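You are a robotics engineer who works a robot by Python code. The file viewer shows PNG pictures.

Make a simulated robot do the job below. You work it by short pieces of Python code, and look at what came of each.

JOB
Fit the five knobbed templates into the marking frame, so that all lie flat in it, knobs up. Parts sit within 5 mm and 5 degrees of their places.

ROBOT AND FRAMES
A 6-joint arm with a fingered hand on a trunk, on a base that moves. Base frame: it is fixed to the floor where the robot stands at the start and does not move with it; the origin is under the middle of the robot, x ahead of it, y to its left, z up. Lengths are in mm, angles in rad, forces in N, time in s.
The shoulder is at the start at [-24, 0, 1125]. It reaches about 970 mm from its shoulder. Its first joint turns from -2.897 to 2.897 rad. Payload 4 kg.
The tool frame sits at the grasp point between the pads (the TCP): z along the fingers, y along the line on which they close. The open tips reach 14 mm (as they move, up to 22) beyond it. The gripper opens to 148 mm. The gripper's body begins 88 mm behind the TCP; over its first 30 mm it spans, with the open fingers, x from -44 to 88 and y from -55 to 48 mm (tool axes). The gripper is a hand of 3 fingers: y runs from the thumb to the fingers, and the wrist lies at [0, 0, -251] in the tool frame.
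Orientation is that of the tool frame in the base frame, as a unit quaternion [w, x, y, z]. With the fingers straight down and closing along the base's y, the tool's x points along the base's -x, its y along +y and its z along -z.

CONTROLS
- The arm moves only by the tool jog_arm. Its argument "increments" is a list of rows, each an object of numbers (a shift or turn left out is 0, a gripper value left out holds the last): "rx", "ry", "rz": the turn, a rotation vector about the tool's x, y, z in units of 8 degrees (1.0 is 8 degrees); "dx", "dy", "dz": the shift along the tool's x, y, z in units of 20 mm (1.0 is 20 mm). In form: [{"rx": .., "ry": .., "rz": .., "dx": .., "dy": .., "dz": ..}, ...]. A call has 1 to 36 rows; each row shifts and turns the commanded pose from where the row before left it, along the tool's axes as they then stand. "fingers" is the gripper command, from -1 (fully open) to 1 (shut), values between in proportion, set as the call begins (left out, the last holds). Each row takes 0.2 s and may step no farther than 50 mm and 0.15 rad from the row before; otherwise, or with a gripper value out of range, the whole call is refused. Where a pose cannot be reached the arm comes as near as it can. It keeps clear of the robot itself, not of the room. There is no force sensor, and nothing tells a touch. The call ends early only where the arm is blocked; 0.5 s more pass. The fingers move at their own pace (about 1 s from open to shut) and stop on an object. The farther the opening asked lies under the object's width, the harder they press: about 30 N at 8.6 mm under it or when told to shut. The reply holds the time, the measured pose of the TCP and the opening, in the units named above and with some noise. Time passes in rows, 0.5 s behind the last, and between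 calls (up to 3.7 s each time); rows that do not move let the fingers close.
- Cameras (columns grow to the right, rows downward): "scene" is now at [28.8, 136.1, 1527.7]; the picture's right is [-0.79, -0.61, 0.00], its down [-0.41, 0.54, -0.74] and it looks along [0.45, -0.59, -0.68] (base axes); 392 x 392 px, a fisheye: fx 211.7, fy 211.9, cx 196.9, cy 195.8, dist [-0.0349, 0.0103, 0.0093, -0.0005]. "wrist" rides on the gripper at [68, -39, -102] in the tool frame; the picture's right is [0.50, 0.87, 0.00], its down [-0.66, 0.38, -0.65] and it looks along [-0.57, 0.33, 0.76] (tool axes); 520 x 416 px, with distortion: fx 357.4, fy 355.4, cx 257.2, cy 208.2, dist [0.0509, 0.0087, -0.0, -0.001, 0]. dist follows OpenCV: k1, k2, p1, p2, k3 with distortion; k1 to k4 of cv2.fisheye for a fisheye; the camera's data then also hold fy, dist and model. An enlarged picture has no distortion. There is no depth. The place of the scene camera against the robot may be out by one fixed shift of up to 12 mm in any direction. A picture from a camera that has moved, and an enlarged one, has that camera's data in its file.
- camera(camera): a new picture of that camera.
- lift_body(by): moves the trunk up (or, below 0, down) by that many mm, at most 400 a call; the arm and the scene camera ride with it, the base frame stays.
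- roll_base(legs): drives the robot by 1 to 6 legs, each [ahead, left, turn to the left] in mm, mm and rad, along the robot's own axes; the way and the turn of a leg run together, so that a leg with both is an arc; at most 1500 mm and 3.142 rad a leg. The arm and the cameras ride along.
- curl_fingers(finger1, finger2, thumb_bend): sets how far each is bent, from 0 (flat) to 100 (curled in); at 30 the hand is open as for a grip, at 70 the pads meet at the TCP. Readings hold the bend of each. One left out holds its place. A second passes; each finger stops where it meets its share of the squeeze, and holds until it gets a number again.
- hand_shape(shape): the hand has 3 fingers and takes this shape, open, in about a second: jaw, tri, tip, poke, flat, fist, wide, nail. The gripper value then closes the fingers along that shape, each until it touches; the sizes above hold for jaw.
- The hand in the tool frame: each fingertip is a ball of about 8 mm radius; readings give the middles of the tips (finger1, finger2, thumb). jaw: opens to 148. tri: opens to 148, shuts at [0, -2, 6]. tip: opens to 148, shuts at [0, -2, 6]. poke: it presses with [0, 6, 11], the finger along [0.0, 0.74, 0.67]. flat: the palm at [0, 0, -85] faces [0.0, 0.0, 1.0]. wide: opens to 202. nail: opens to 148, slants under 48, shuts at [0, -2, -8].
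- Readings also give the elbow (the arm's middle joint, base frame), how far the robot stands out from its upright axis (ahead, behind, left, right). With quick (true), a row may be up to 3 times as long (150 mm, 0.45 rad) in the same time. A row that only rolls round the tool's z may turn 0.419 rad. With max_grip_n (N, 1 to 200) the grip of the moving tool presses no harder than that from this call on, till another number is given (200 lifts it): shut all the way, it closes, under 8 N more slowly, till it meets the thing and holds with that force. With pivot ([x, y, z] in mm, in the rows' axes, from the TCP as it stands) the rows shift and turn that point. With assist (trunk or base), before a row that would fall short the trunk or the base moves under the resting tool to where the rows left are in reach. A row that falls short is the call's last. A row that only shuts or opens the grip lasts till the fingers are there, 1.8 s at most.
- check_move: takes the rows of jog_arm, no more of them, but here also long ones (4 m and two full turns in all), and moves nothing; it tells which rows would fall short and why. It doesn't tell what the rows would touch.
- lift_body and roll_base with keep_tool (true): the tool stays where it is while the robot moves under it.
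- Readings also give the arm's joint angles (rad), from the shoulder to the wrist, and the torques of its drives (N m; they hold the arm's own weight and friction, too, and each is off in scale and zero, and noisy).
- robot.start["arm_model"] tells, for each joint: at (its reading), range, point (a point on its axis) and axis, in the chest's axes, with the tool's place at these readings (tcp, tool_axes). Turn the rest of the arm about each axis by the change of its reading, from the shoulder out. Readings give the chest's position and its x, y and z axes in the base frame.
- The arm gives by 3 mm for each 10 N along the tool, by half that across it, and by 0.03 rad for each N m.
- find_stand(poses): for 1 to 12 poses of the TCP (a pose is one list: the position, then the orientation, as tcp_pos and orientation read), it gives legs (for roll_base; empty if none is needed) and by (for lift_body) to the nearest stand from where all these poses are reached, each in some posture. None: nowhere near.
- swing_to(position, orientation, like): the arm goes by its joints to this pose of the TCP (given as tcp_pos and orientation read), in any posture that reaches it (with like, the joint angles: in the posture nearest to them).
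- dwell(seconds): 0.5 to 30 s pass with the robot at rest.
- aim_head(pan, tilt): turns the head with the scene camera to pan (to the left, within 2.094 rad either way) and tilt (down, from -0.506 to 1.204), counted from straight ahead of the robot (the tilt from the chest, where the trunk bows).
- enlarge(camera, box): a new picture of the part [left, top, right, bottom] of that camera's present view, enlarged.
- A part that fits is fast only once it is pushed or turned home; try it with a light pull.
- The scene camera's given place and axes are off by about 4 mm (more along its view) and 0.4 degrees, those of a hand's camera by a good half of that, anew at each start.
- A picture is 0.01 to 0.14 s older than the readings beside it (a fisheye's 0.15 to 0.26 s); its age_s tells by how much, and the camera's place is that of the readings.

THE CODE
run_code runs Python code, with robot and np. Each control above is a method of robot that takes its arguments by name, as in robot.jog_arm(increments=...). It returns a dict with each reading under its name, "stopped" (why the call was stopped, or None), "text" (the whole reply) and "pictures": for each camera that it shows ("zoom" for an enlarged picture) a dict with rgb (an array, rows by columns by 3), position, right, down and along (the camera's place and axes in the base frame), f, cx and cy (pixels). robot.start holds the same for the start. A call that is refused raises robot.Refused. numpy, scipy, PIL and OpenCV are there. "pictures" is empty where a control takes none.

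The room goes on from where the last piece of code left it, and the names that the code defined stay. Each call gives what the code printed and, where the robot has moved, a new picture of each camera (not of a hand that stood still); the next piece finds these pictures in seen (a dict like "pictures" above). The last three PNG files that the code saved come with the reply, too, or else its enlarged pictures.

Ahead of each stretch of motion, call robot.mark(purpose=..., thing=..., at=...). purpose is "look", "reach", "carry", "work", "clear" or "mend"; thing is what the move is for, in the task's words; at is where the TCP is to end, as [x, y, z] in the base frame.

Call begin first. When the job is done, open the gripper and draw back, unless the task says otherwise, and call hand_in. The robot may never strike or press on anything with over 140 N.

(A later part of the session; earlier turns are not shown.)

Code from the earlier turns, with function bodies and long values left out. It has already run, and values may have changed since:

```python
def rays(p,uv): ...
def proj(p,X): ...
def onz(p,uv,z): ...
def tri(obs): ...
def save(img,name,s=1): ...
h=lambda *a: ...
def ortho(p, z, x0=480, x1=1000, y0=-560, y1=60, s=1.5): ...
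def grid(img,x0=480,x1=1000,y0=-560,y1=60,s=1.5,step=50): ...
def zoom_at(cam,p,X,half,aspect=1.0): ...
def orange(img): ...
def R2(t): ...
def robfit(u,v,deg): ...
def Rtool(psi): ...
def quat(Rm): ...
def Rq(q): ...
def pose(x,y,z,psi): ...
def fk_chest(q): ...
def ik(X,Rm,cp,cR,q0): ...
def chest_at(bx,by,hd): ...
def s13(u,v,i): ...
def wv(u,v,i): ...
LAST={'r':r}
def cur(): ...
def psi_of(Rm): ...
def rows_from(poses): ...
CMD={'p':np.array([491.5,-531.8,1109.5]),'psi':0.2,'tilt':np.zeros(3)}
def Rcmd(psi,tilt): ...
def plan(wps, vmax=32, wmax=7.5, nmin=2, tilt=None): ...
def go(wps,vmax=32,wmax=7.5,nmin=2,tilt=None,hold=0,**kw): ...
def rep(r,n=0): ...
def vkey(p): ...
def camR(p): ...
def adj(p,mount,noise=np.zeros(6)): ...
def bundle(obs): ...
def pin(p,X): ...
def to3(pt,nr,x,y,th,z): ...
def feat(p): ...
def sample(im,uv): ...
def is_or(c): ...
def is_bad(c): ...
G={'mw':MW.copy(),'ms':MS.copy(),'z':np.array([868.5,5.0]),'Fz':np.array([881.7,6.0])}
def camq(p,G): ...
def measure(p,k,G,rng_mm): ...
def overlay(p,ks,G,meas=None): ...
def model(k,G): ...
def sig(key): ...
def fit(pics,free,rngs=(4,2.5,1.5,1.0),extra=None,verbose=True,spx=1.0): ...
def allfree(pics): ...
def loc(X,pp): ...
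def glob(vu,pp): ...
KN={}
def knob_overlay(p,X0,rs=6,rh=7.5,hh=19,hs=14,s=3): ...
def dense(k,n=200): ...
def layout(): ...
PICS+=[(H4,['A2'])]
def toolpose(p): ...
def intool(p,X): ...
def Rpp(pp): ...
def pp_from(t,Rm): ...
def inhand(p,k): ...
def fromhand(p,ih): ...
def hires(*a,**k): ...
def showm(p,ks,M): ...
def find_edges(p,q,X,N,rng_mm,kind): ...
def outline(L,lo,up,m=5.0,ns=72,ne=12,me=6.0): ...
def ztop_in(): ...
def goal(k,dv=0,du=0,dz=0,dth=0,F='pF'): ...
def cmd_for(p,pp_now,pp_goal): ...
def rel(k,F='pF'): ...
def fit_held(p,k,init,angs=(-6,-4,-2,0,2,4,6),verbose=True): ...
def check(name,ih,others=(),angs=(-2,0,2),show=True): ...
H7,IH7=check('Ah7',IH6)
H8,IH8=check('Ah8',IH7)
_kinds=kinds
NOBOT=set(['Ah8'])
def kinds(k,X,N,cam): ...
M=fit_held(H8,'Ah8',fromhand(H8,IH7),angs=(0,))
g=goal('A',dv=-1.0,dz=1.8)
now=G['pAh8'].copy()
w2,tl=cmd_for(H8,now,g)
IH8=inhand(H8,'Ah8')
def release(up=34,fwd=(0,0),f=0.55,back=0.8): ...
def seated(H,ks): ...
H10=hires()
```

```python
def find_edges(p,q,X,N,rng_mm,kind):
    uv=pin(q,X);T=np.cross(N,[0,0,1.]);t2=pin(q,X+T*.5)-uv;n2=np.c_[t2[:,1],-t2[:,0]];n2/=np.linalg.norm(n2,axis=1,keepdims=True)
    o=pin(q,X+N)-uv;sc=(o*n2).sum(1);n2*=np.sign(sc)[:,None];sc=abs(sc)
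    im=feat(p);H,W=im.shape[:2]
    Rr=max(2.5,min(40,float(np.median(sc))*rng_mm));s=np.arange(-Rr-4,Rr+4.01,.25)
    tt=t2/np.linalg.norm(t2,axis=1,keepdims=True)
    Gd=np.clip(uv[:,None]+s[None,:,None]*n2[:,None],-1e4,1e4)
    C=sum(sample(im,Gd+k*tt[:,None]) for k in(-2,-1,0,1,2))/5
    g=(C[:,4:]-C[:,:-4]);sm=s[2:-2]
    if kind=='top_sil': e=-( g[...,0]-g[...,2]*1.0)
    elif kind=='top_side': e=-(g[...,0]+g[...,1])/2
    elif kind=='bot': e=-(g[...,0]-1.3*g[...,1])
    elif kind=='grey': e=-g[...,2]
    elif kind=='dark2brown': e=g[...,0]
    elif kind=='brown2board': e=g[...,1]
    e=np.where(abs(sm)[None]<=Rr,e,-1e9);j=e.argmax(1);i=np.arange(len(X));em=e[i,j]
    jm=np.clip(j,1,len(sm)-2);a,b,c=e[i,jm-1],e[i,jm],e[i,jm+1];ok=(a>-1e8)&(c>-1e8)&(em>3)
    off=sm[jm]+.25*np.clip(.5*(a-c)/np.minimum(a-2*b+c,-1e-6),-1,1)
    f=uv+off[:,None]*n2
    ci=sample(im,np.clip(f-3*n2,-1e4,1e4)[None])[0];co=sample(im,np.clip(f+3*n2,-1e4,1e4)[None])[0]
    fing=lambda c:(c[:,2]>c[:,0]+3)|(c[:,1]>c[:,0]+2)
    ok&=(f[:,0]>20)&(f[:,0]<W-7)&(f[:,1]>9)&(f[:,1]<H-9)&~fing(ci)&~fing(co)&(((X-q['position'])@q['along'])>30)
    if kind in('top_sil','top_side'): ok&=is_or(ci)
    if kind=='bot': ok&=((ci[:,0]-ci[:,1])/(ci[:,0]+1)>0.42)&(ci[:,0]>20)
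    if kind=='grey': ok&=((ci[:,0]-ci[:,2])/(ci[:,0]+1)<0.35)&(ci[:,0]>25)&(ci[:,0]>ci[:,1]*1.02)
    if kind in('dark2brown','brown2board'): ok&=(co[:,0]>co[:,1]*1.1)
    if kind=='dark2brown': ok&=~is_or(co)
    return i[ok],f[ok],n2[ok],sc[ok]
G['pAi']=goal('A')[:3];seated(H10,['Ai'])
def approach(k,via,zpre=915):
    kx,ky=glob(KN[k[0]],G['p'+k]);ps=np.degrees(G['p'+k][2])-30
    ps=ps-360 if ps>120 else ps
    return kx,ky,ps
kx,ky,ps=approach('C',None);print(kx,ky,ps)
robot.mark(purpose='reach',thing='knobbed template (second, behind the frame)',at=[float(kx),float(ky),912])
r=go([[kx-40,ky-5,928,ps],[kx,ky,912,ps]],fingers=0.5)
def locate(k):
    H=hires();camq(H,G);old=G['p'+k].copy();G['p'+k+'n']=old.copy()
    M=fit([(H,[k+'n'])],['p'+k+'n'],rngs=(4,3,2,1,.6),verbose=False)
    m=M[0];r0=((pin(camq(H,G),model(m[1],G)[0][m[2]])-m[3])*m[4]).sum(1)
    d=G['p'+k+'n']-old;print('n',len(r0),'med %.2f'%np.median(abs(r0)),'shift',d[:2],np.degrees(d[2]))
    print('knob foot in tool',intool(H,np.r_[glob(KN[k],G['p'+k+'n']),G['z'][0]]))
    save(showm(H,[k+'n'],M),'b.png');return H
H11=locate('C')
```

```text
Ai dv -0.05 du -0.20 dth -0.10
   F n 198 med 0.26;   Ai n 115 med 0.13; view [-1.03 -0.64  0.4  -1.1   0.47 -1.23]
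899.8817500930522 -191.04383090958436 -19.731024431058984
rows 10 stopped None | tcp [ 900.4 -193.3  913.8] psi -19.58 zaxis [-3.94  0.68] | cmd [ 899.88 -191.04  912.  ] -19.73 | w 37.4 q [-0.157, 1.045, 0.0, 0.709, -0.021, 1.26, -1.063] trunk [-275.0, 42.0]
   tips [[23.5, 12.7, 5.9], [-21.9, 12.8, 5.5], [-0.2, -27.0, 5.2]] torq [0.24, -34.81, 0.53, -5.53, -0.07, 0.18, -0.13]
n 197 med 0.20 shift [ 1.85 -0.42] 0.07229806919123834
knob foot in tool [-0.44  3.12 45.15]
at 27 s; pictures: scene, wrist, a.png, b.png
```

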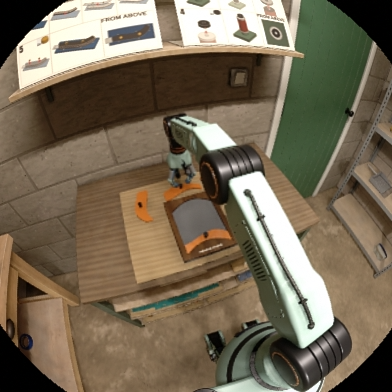

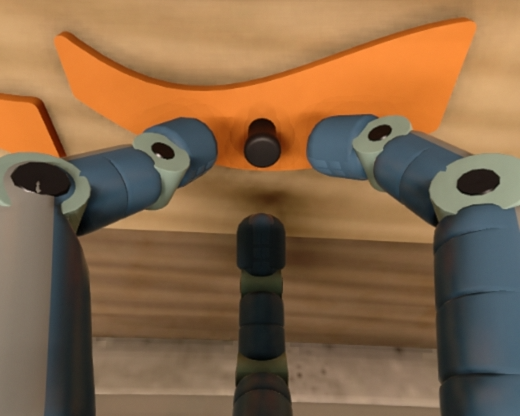

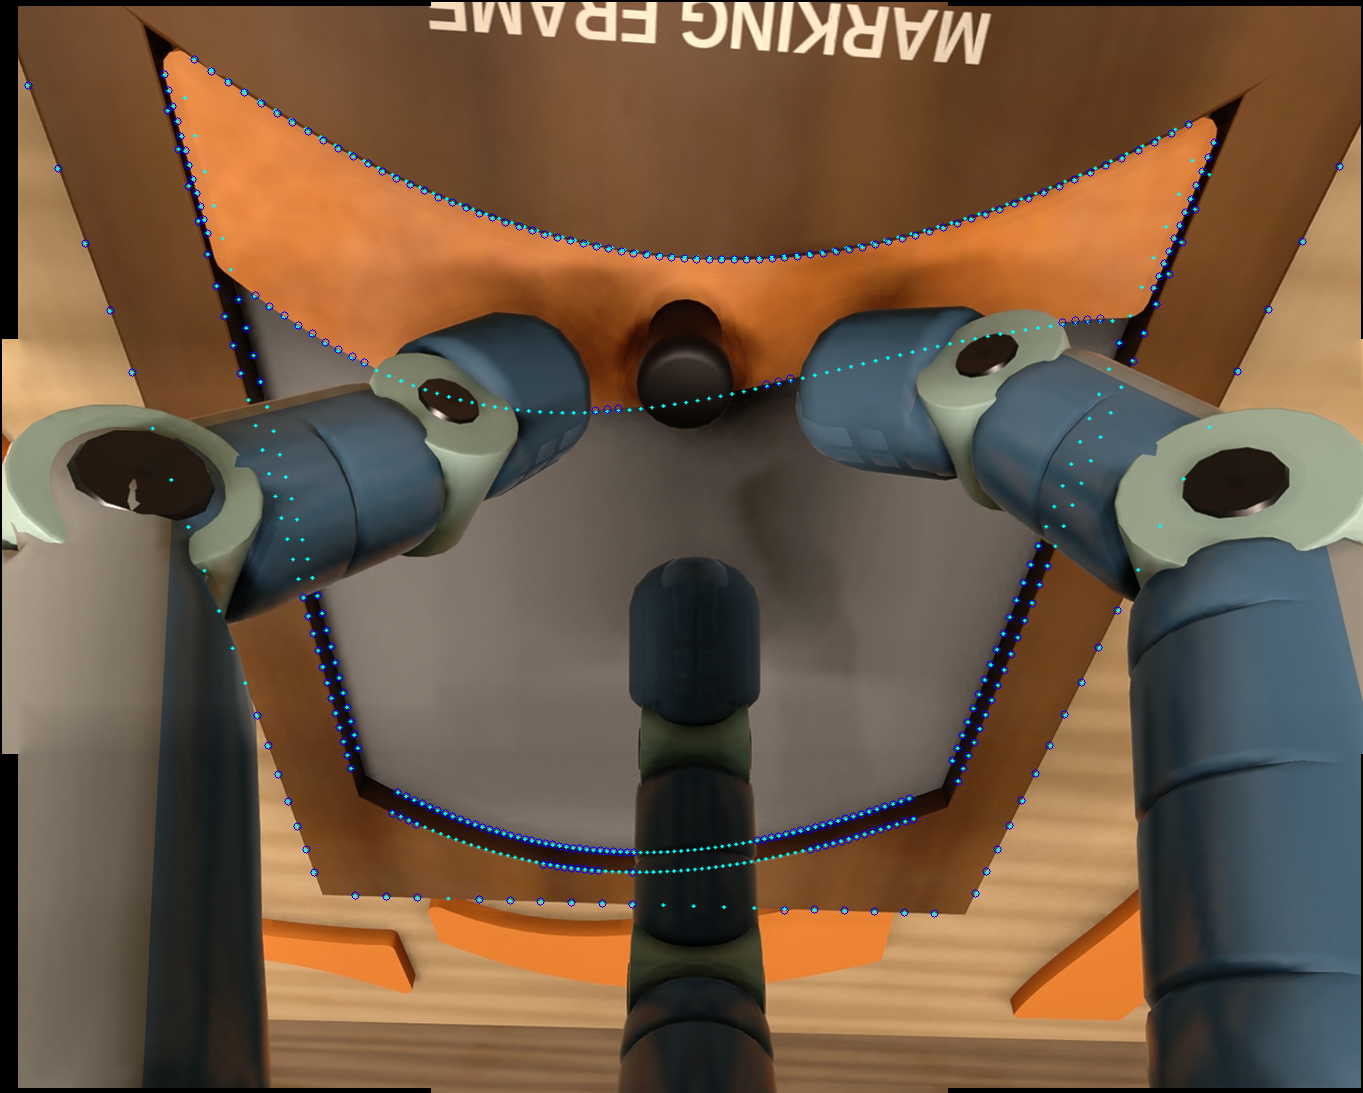

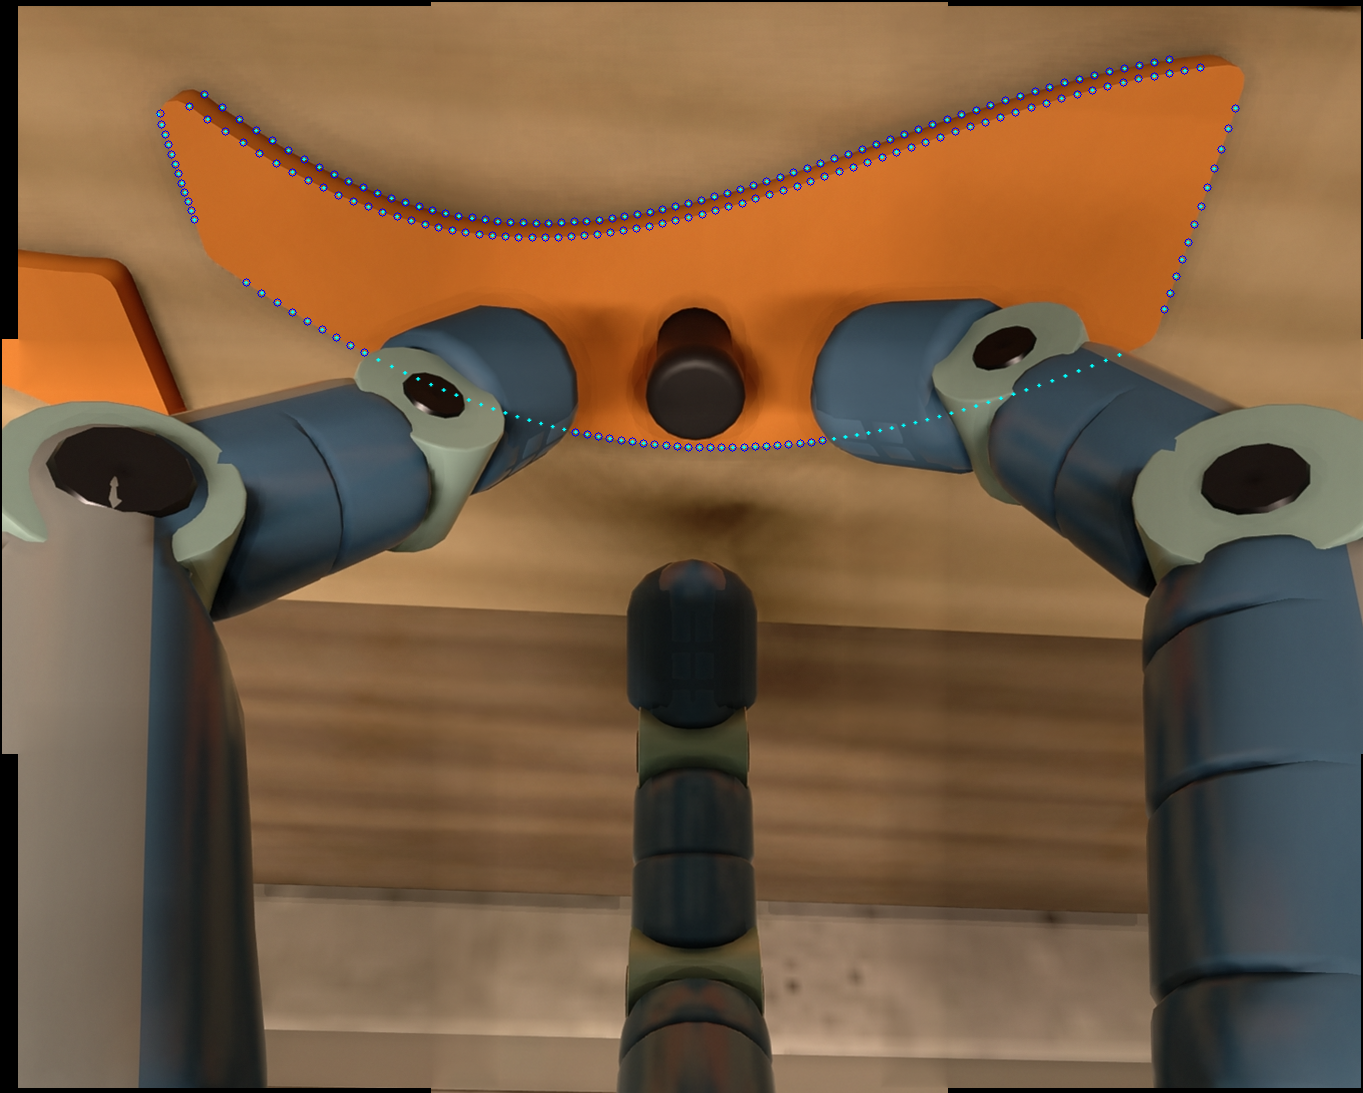

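```python
def grasp(k,H,zt=15.0,label=''):
    kk=k+'z';G['p'+kk]=np.r_[G['p'+k+'n'],G['z'][0],0,0]
    ex=lambda g:g['p'+kk][4:]/0.003
    fit([(H,[kk])],['p'+kk],rngs=(1,.6),verbose=False,extra=ex)
    pp=G['p'+kk];X=np.r_[glob(KN[k],pp[:3]),pp[3]];f=intool(H,X);print('knob foot in tool',f)
    t,Rm=toolpose(H);d=X-(t+Rm@np.array([0,2.0,zt]));print('move',d)
    e=CMD['p']+d;ps=CMD['psi']
    robot.mark(purpose='reach',thing=label,at=[float(a) for a in e])
    go([[e[0],e[1],e[2]+14,ps],[e[0],e[1],e[2],ps]],vmax=11)
    r=robot.jog_arm(increments=[dict(dx=0.)]*2,fingers=1,max_grip_n=20);LAST['r']=r;rep(r)
    Hn=hires();camq(Hn,G);t,Rm=toolpose(Hn);o=t+Rm@np.array([-0.5,2,13.5])
    init=np.r_[o[:2]-R2(pp[2])@KN[k],pp[2],o[2],0,0]
    M=fit_held(Hn,k+'h',init);ih=inhand(Hn,k+'h');print(ih[0]);save(showm(Hn,[k+'h'],M),'a.png')
    return Hn,ih
H12,IHC=grasp('C',H11,label='knobbed template (second)')
```

```text
knob foot in tool [-0.41  3.09 45.05]
move [  0.65   0.85 -30.05]
rows 5 stopped None | tcp [ 900.7 -190.5  881.7] psi -19.58 zaxis [-3.94  0.68] | cmd [ 900.53 -190.19  881.95] -19.73 | w 37.4 q [-0.157, 1.087, 0.0, 0.714, -0.023, 1.215, -1.061] trunk [-275.0, 42.0]
   tips [[23.5, 12.7, 5.9], [-21.9, 12.8, 5.5], [-0.2, -27.0, 5.2]] torq [0.53, -36.33, -0.07, -5.12, -0.13, 0.11, -0.07]
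rows 0 stopped None | tcp [ 900.7 -190.4  881.8] psi -19.58 zaxis [-3.94  0.68] | cmd [ 900.53 -190.19  881.95] -19.73 | w 11.1 q [-0.157, 1.086, 0.0, 0.714, -0.023, 1.213, -1.061] trunk [-275.0, 42.0]
   tips [[9.4, 6.0, 5.4], [-7.3, 4.7, 4.9], [0.2, -13.0, 4.7]] torq [0.53, -36.03, 0.07, -5.58, -0.12, 0.16, -0.03]
n 185 median abs 0.34578941263009666 outliers 0.0
pCh [ 896.14 -191.12    8.55  869.65   -0.94    0.56] +- [0.05 0.11 0.04 0.06 0.13 0.1 ]
[ 4.83 -1.17 12.62]
at 30 s; pictures: scene, wrist, a.png
```

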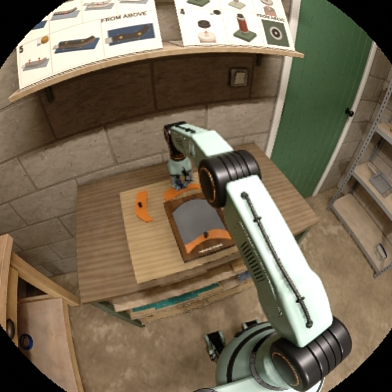

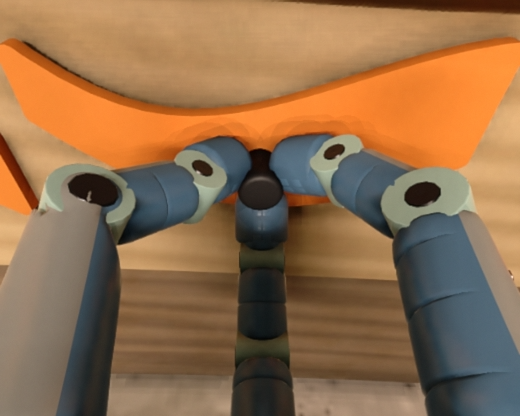

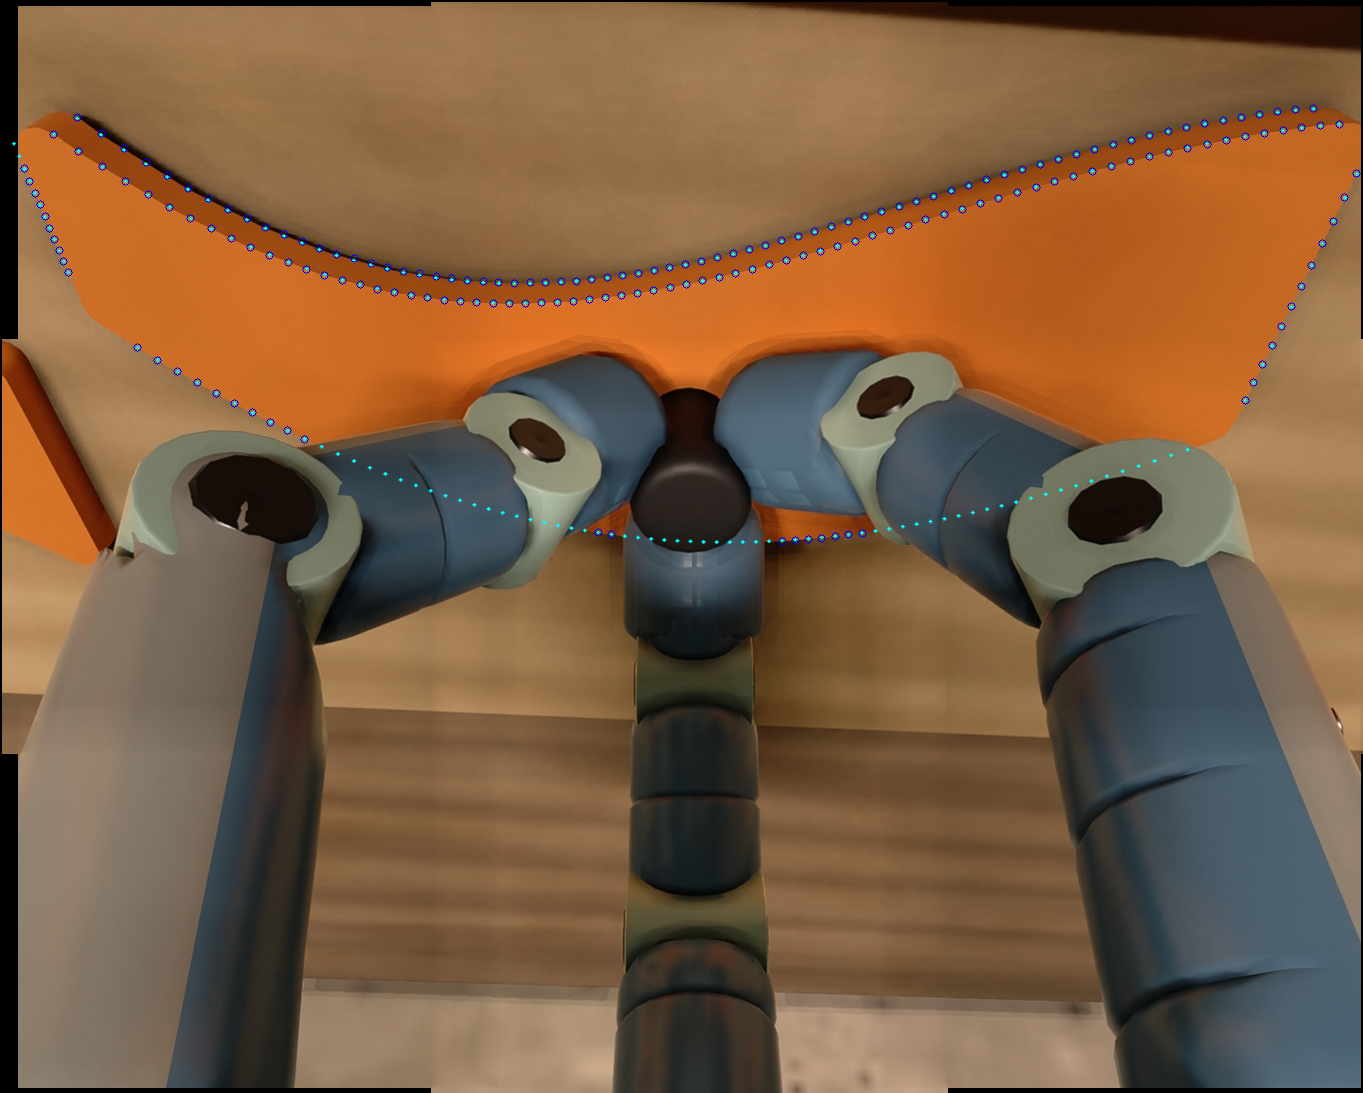

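```python
PICS+=[(H11,['C']),(H12,['Ch']),(H7,['F','Ah7']),(H10,['F','Ai'])]
def refit():
    M=fit(PICS,allfree(PICS),rngs=(1.5,1,.7),verbose=False)
    for k in ['mw','z','Fz','pF']+['s'+k for k in 'ACDBEF']:print(k,G[k])
camq(H11,G);fit([(H11,['C'])],[vkey(H11)],rngs=(3,2,1),verbose=False)
refit();VN=layout();IHC=inhand(H12,'Ch');rel('Ai')
w,tl=cmd_for(H12,G['pCh'],goal('C',dv=2.5,dz=10.5));print(w,np.degrees(tl))
c=CMD['p'].copy();ps=CMD['psi']
robot.mark(purpose='carry',thing='knobbed template (second)',at=[float(a) for a in w[:3]])
r=go([[c[0]-1,c[1],c[2]+20,ps],[c[0]-35,c[1]-4,920,ps],[w[0]+35,w[1]+4,918,w[3]],w],vmax=26,tilt=tl)
H13,IH13=check('Ch13',IHC,others=['Ai'],angs=(-4,-2,0,2,4))
```

```text
mw [-0.69  0.29 -0.73  1.58 -1.95  3.  ]
z [868.01   5.85]
Fz [880.88   6.67]
pF [ 693.52 -223.1     0.11]
sA [159.23 -26.43   0.03 -14.22  -0.01  -0.     5.47  -5.35 -10.57   4.69  -0.03]
sC [159.11 -29.96  -5.49 -10.41   4.61   0.01  10.36   6.73 -14.38   0.92  -0.01]
sD [159.53 -24.58   6.06 -14.14   0.89   0.05   4.25   5.79  -7.61  -3.76  -0.03]
sB [159.17 -31.64   6.47  -7.53  -3.71   0.03  10.73  -0.37 -13.36  -4.68   0.02]
sE [159.21 -34.27  -0.23 -13.22  -4.57   0.05   6.01  -3.43 -17.14   1.41  -0.  ]
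sF [160.75 -78.11  -0.05 -14.23  -0.01   0.03 110.6   -3.7  -17.04   1.34  -0.01]
A mismatch -0.08 0.05
C mismatch 0.1 0.11
D mismatch 0.66 0.4
B mismatch -0.64 0.38
E mismatch -0.08 0.11
slack 4.759517130229304 0.1509577775216012
Ai dv -0.31 du -0.24 dth -0.09
[ 686.15 -222.85  902.81  -21.9 ] [ 0.95 -0.63  0.  ]
rows 11 stopped None | tcp [ 685.8 -224.3  901.4] psi -21.90 zaxis [10.89 14.18] | cmd [ 686.15 -222.85  902.81] -21.9 | w 11.7 q [-0.155, 0.48, 0.0, 1.902, -0.016, 0.618, -1.021] trunk [-275.0, 42.0]
   tips [[9.9, 4.7, 5.0], [-8.2, 3.9, 4.5], [0.2, -13.0, 4.7]] torq [0.34, -23.94, -0.24, -4.2, -0.12, 0.21, -0.05]
   F n 145 med 0.14;   Ai n 66 med 0.14;   Ch13 n 184 med 0.52; view [ 0.73 -0.64 -0.01 -2.79  2.67  0.66]
Ch13 dv 2.21 du -0.97 dth -0.45 dz 10.62 | roll(v) -0.12 pitch(u) -0.37 | underside over rim 3.5..4.1
   in hand [ 4.76 -2.51 12.11] turned [-0.33 -0.28  0.35]
at 33 s; pictures: scene, wrist, a.png
```

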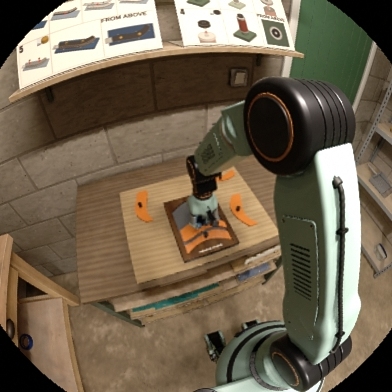

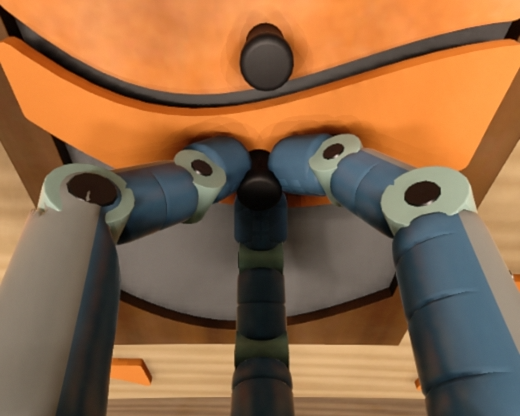

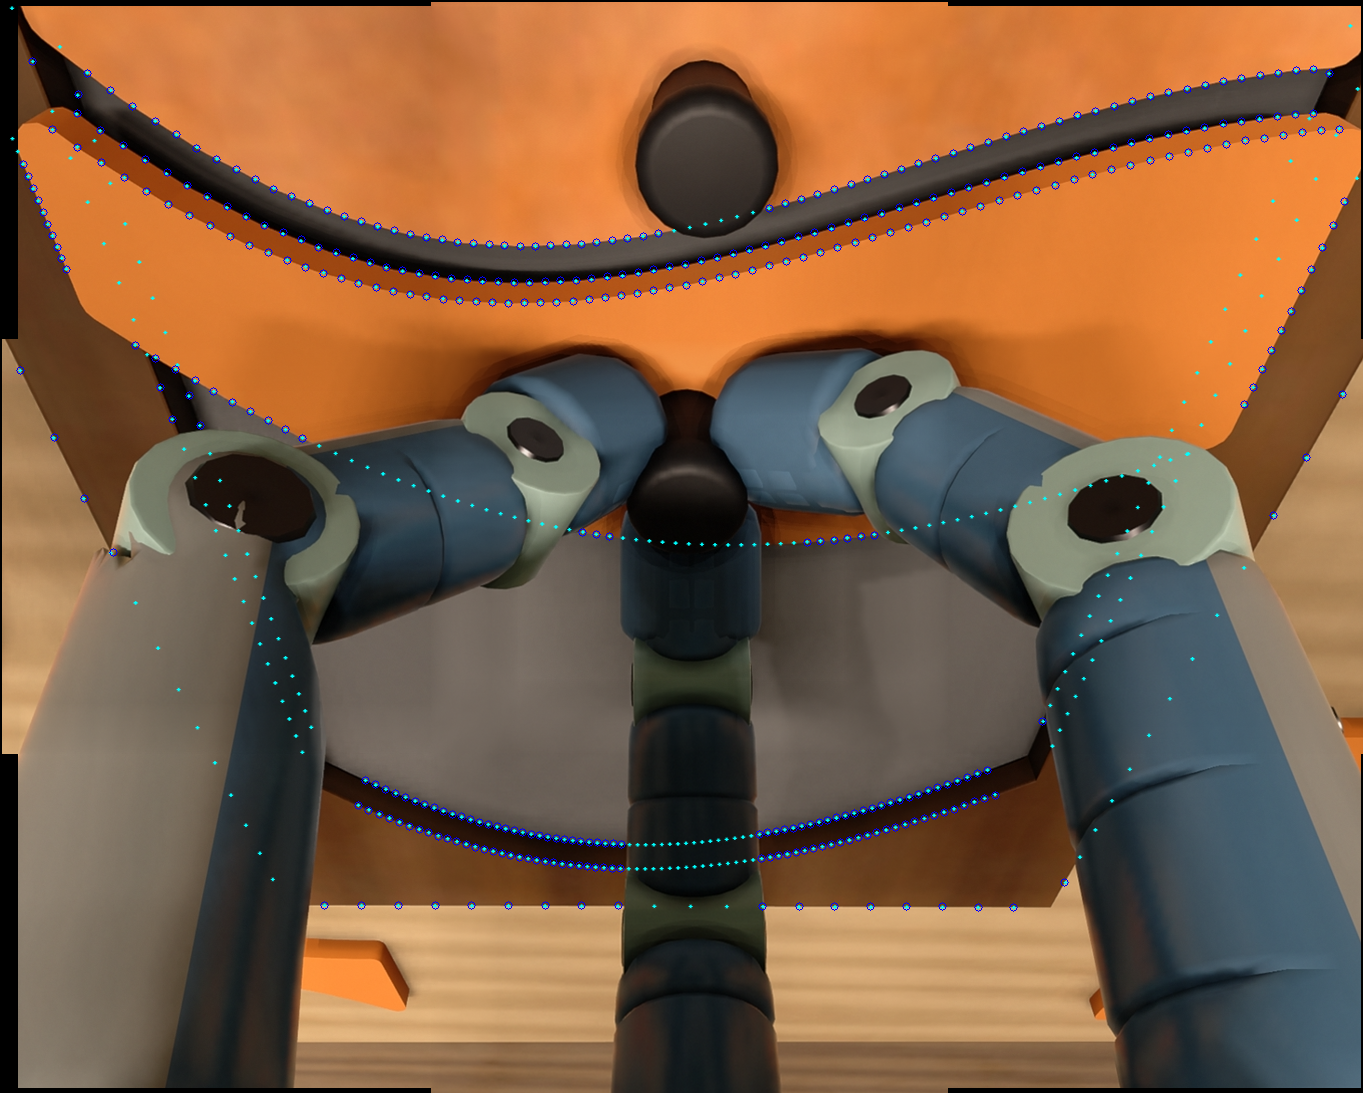

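```python
w,tl=cmd_for(H13,G['pCh13'],goal('C',dv=2.0,dz=8.0));print(w,np.degrees(tl))
robot.mark(purpose='carry',thing='knobbed template (second)',at=[float(a) for a in w[:3]])
r=go([w],tilt=tl,nmin=2)
H14,IH14=check('Ch14',IH13,others=['Ai'],angs=(0,))
```

```text
[ 685.91 -221.88  900.16  -21.45] [ 1.03 -0.24  0.  ]
rows 2 stopped None | tcp [ 686.9 -221.9  899.7] psi -21.32 zaxis [-0.97 16.46] | cmd [ 685.91 -221.88  900.16] -21.45 | w 11.7 q [-0.155, 0.489, 0.0, 1.892, -0.009, 0.628, -1.033] trunk [-275.0, 42.0]
   tips [[9.9, 4.7, 5.0], [-8.2, 3.9, 4.5], [0.2, -13.0, 4.7]] torq [0.62, -24.53, -0.1, -4.24, -0.03, 0.21, -0.11]
   F n 147 med 0.13;   Ai n 66 med 0.16;   Ch14 n 185 med 0.60; view [ 0.92  0.18  0.57 -0.18  3.86  0.46]
Ch14 dv 3.08 du 0.10 dth 0.03 dz 8.56 | roll(v) 0.06 pitch(u) 0.11 | underside over rim 1.8..2.0
   in hand [ 4.76 -2.51 12.11] turned [-0.02 -0.02  0.01]
at 34 s; pictures: scene, wrist, a.png
```

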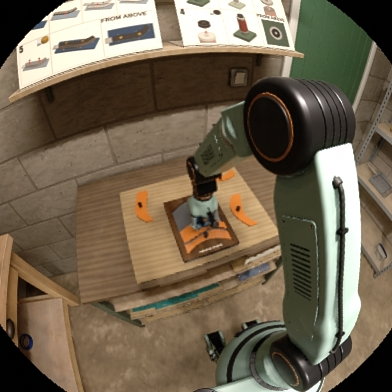

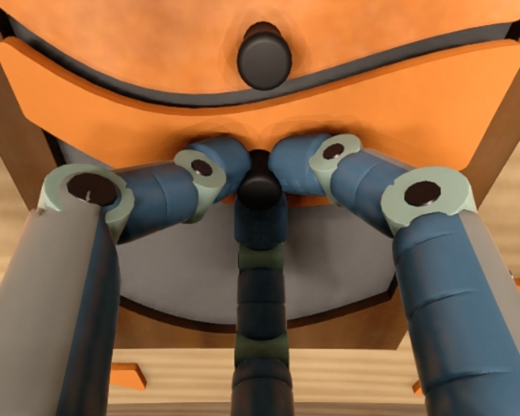

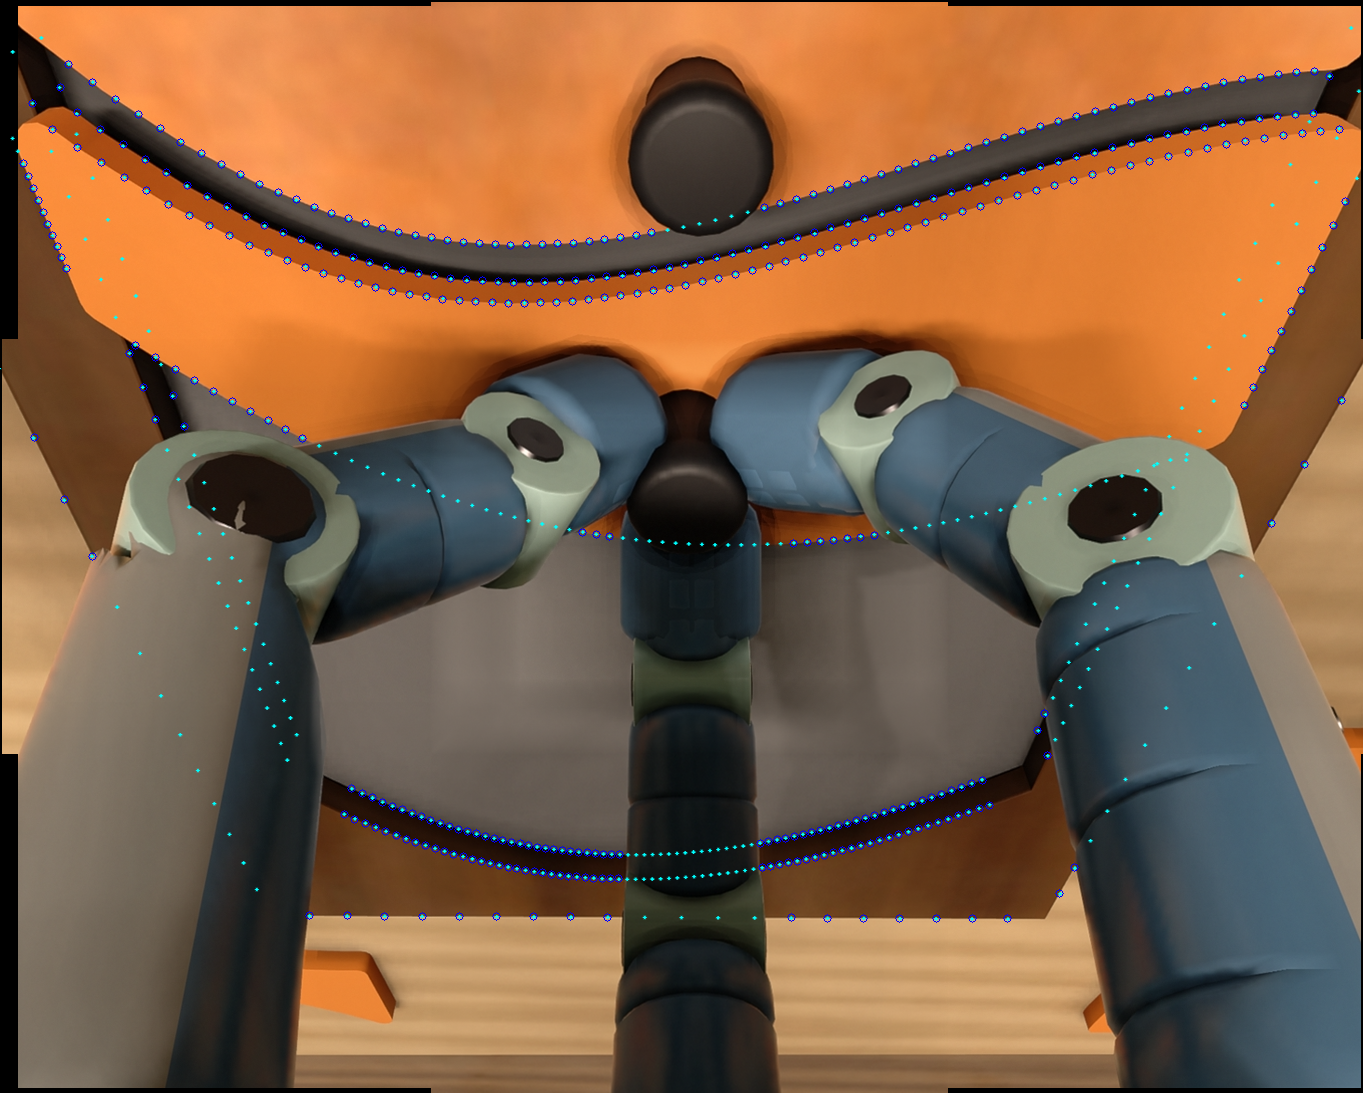

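```python
w1,tl=cmd_for(H14,G['pCh14'],goal('C',dv=2.2,dz=3.8));w2,tl=cmd_for(H14,G['pCh14'],goal('C',dv=-1.4,dz=2.0));print(w1,w2)
robot.mark(purpose='carry',thing='knobbed template (second)',at=[float(a) for a in w2[:3]])
r=go([w1,w2],tilt=tl,vmax=3)
NOBOT.add('Ch15')
H15,IH15=check('Ch15',IH14,others=[],angs=(0,))
```

```text
[ 685.02 -222.07  895.41  -21.47] [ 681.44 -222.47  893.61  -21.47]
rows 5 stopped None | tcp [ 682.5 -221.9  895.2] psi -21.32 zaxis [ 1.36 18.05] | cmd [ 681.44 -222.47  893.61] -21.47 | w 11.7 q [-0.157, 0.494, 0.0, 1.909, -0.01, 0.604, -1.031] trunk [-275.0, 42.0]
   tips [[9.9, 4.7, 5.0], [-8.2, 3.9, 4.5], [0.2, -13.0, 4.7]] torq [-0.04, -24.46, 0.15, -3.04, -0.12, 0.51, -0.07]
   F n 149 med 0.15;   Ch15 n 110 med 0.11; view [-0.2  -0.98  1.15 -1.3   0.98 -0.06]
Ch15 dv -1.60 du 0.21 dth -0.00 dz 2.11 | roll(v) 0.29 pitch(u) -0.55 | underside over rim -5.3..-4.1
   in hand [ 4.36 -2.59 12.05] turned [-0.39 -0.36  0.03]
at 35 s; pictures: scene, wrist, a.png
```

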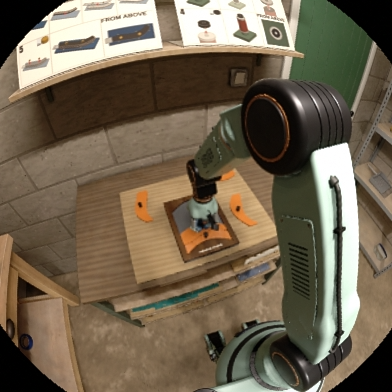

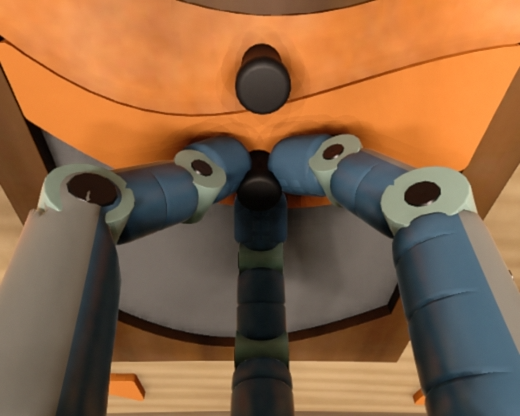

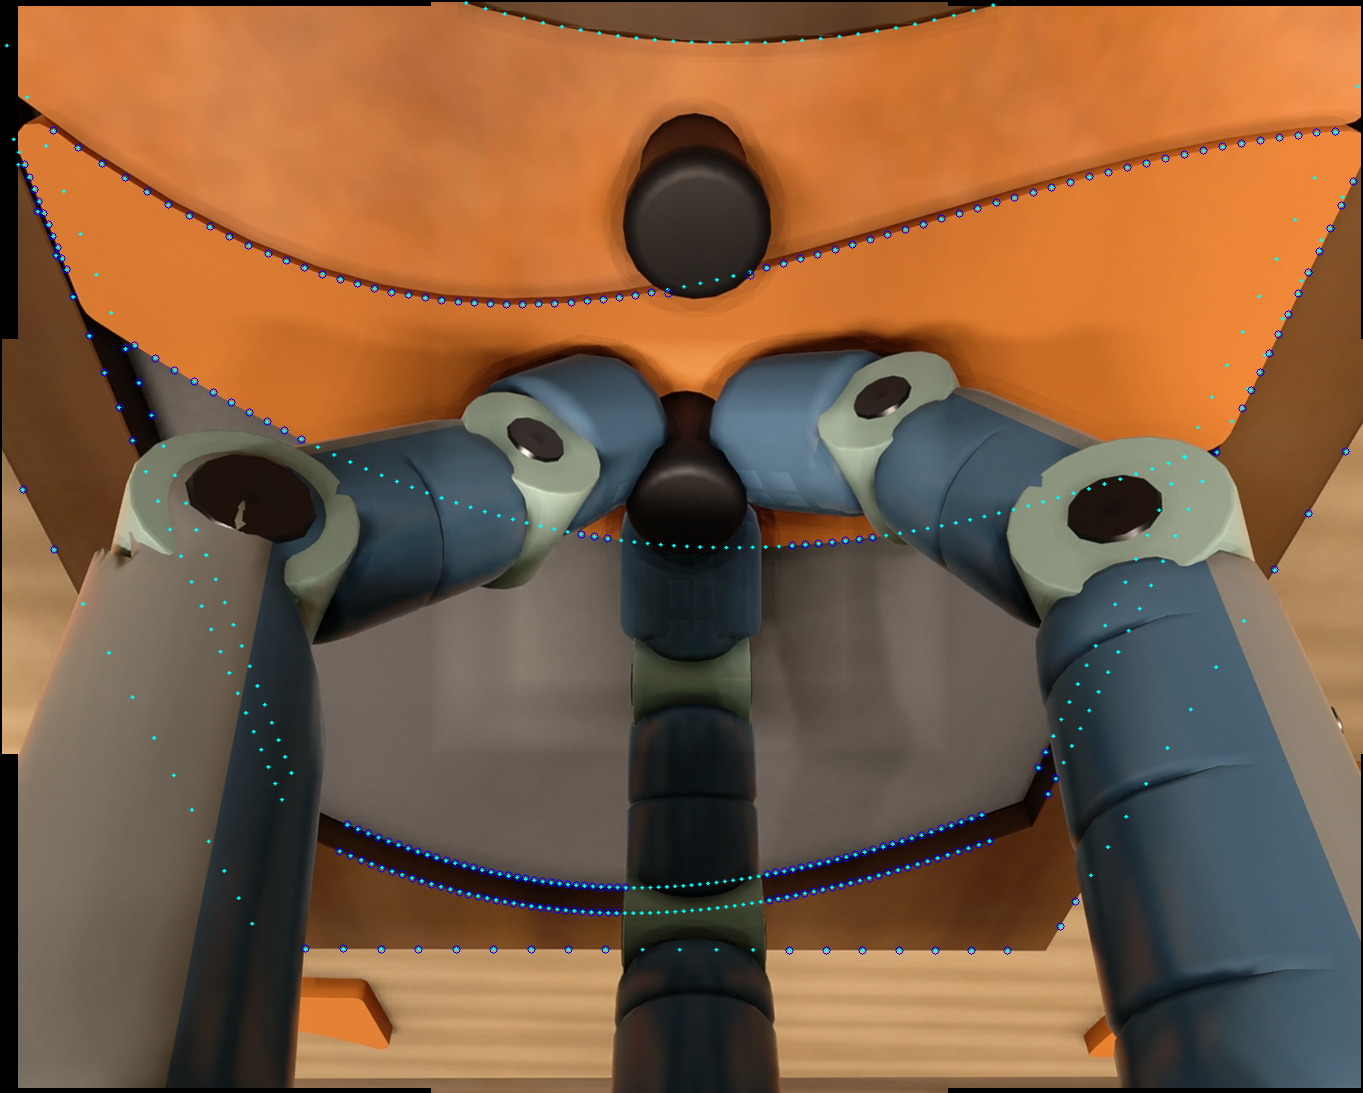

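```python
robot.mark(purpose='clear',thing='knobbed template (second)',at=[float(CMD['p'][0]+3),float(CMD['p'][1]),float(CMD['p'][2]+35)])
release(fwd=(2,0))
G['pCi']=goal('C',dv=-1.2)[:3]
H16=hires();seated(H16,['Ai','Ci'])
kx,ky,ps=approach('D',None);print(kx,ky,ps)
```

```text
rows 6 stopped None | tcp [ 683.7 -223.6  929.4] psi -21.32 zaxis [-2.33 -1.6 ] | cmd [ 684.24 -222.38  929.11] -21.47 | w 32.4 q [-0.164, 0.431, 0.0, 1.883, -0.035, 0.698, -1.005] trunk [-275.0, 42.0]
   tips [[21.3, 11.8, 6.0], [-20.8, 11.4, 6.5], [0.8, -23.6, 6.6]] torq [0.08, -23.52, -0.06, -4.0, -0.1, 0.06, -0.02]
Ai dv -0.91 du -0.27 dth -0.08
Ci dv -1.27 du 0.00 dth 0.01
   F n 201 med 0.12;   Ai n 55 med 0.13;   Ci n 120 med 0.25; view [-0.59 -0.18 -0.54 -0.94  1.27  1.42]
913.7915150977163 -368.7598915306367 -199.66391593578547
at 36 s; pictures: scene, wrist, a.png
```

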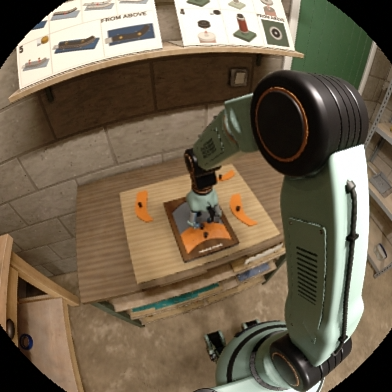

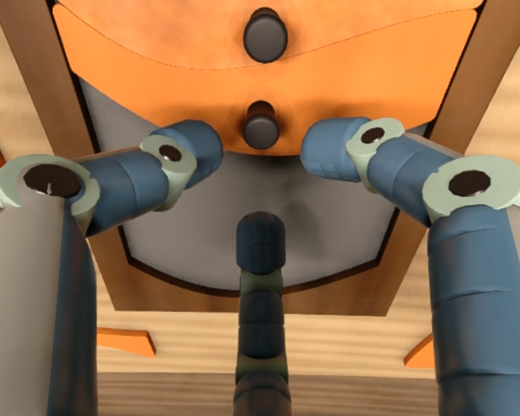

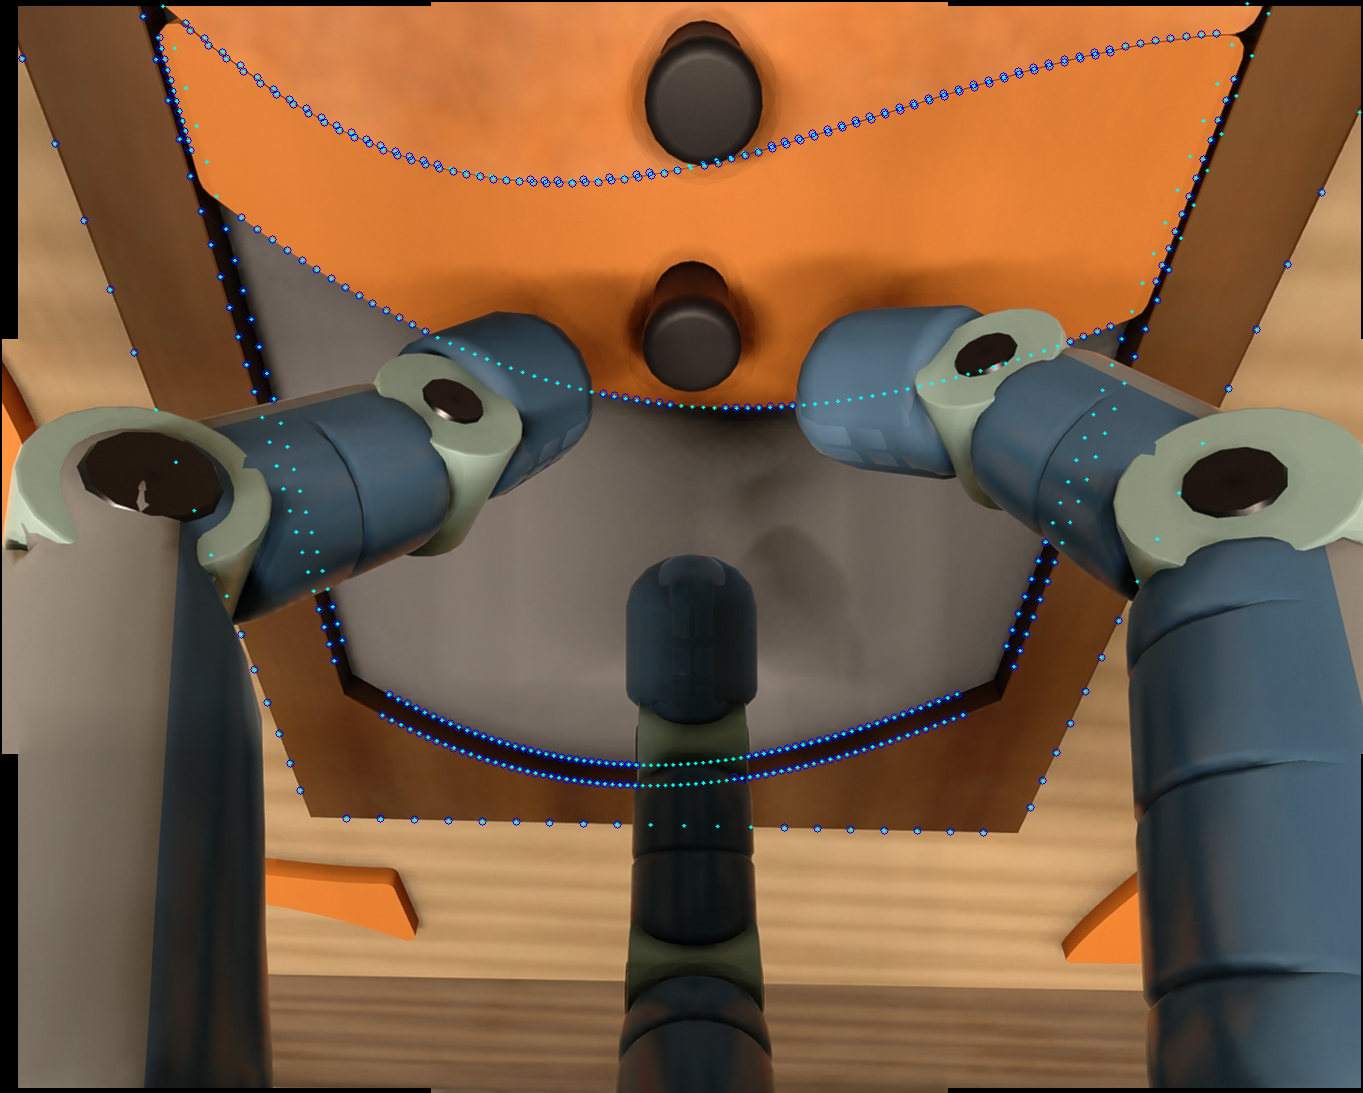

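```python
wps=[[kx-25,ky+16,932,ps+20],[kx,ky,912,ps]]
rows,Q,_=plan(wps,wmax=8.2);print(len(rows),robot.check_move(increments=rows)['text'])
txt=robot.check_move(increments=rows)['text']
if txt.startswith('every row'):
    robot.mark(purpose='reach',thing='knobbed template (third, far right)',at=[float(kx),float(ky),912])
    r=go(wps,wmax=8.2,fingers=0.5)
    H17=locate('D')
```

```text
24 every row is in reach
fingertips at the last pose, as now bent (base frame): [[930.0, -387.0, 906.0], [890.0, -373.0, 906.0], [922.0, -346.0, 906.0]]
rows 24 stopped None | tcp [ 913.3 -369.9  912.7] psi 160.55 zaxis [-3.27  4.62] | cmd [ 913.79 -368.76  912.  ] -199.66 | w 36.3 q [0.101, 1.091, 0.0, 0.613, 0.016, 1.309, 1.81] trunk [-275.0, 42.0]
   tips [[22.4, 13.2, 6.4], [-23.2, 13.0, 5.4], [0.0, -26.1, 5.8]] torq [0.91, -35.2, 0.34, -5.66, -0.18, 0.12, -0.07]
n 184 med 0.23 shift [3.39 0.27] -0.2689528420876391
knob foot in tool [ 1.75 -1.05 43.97]
at 42 s; pictures: scene, wrist, b.png
```

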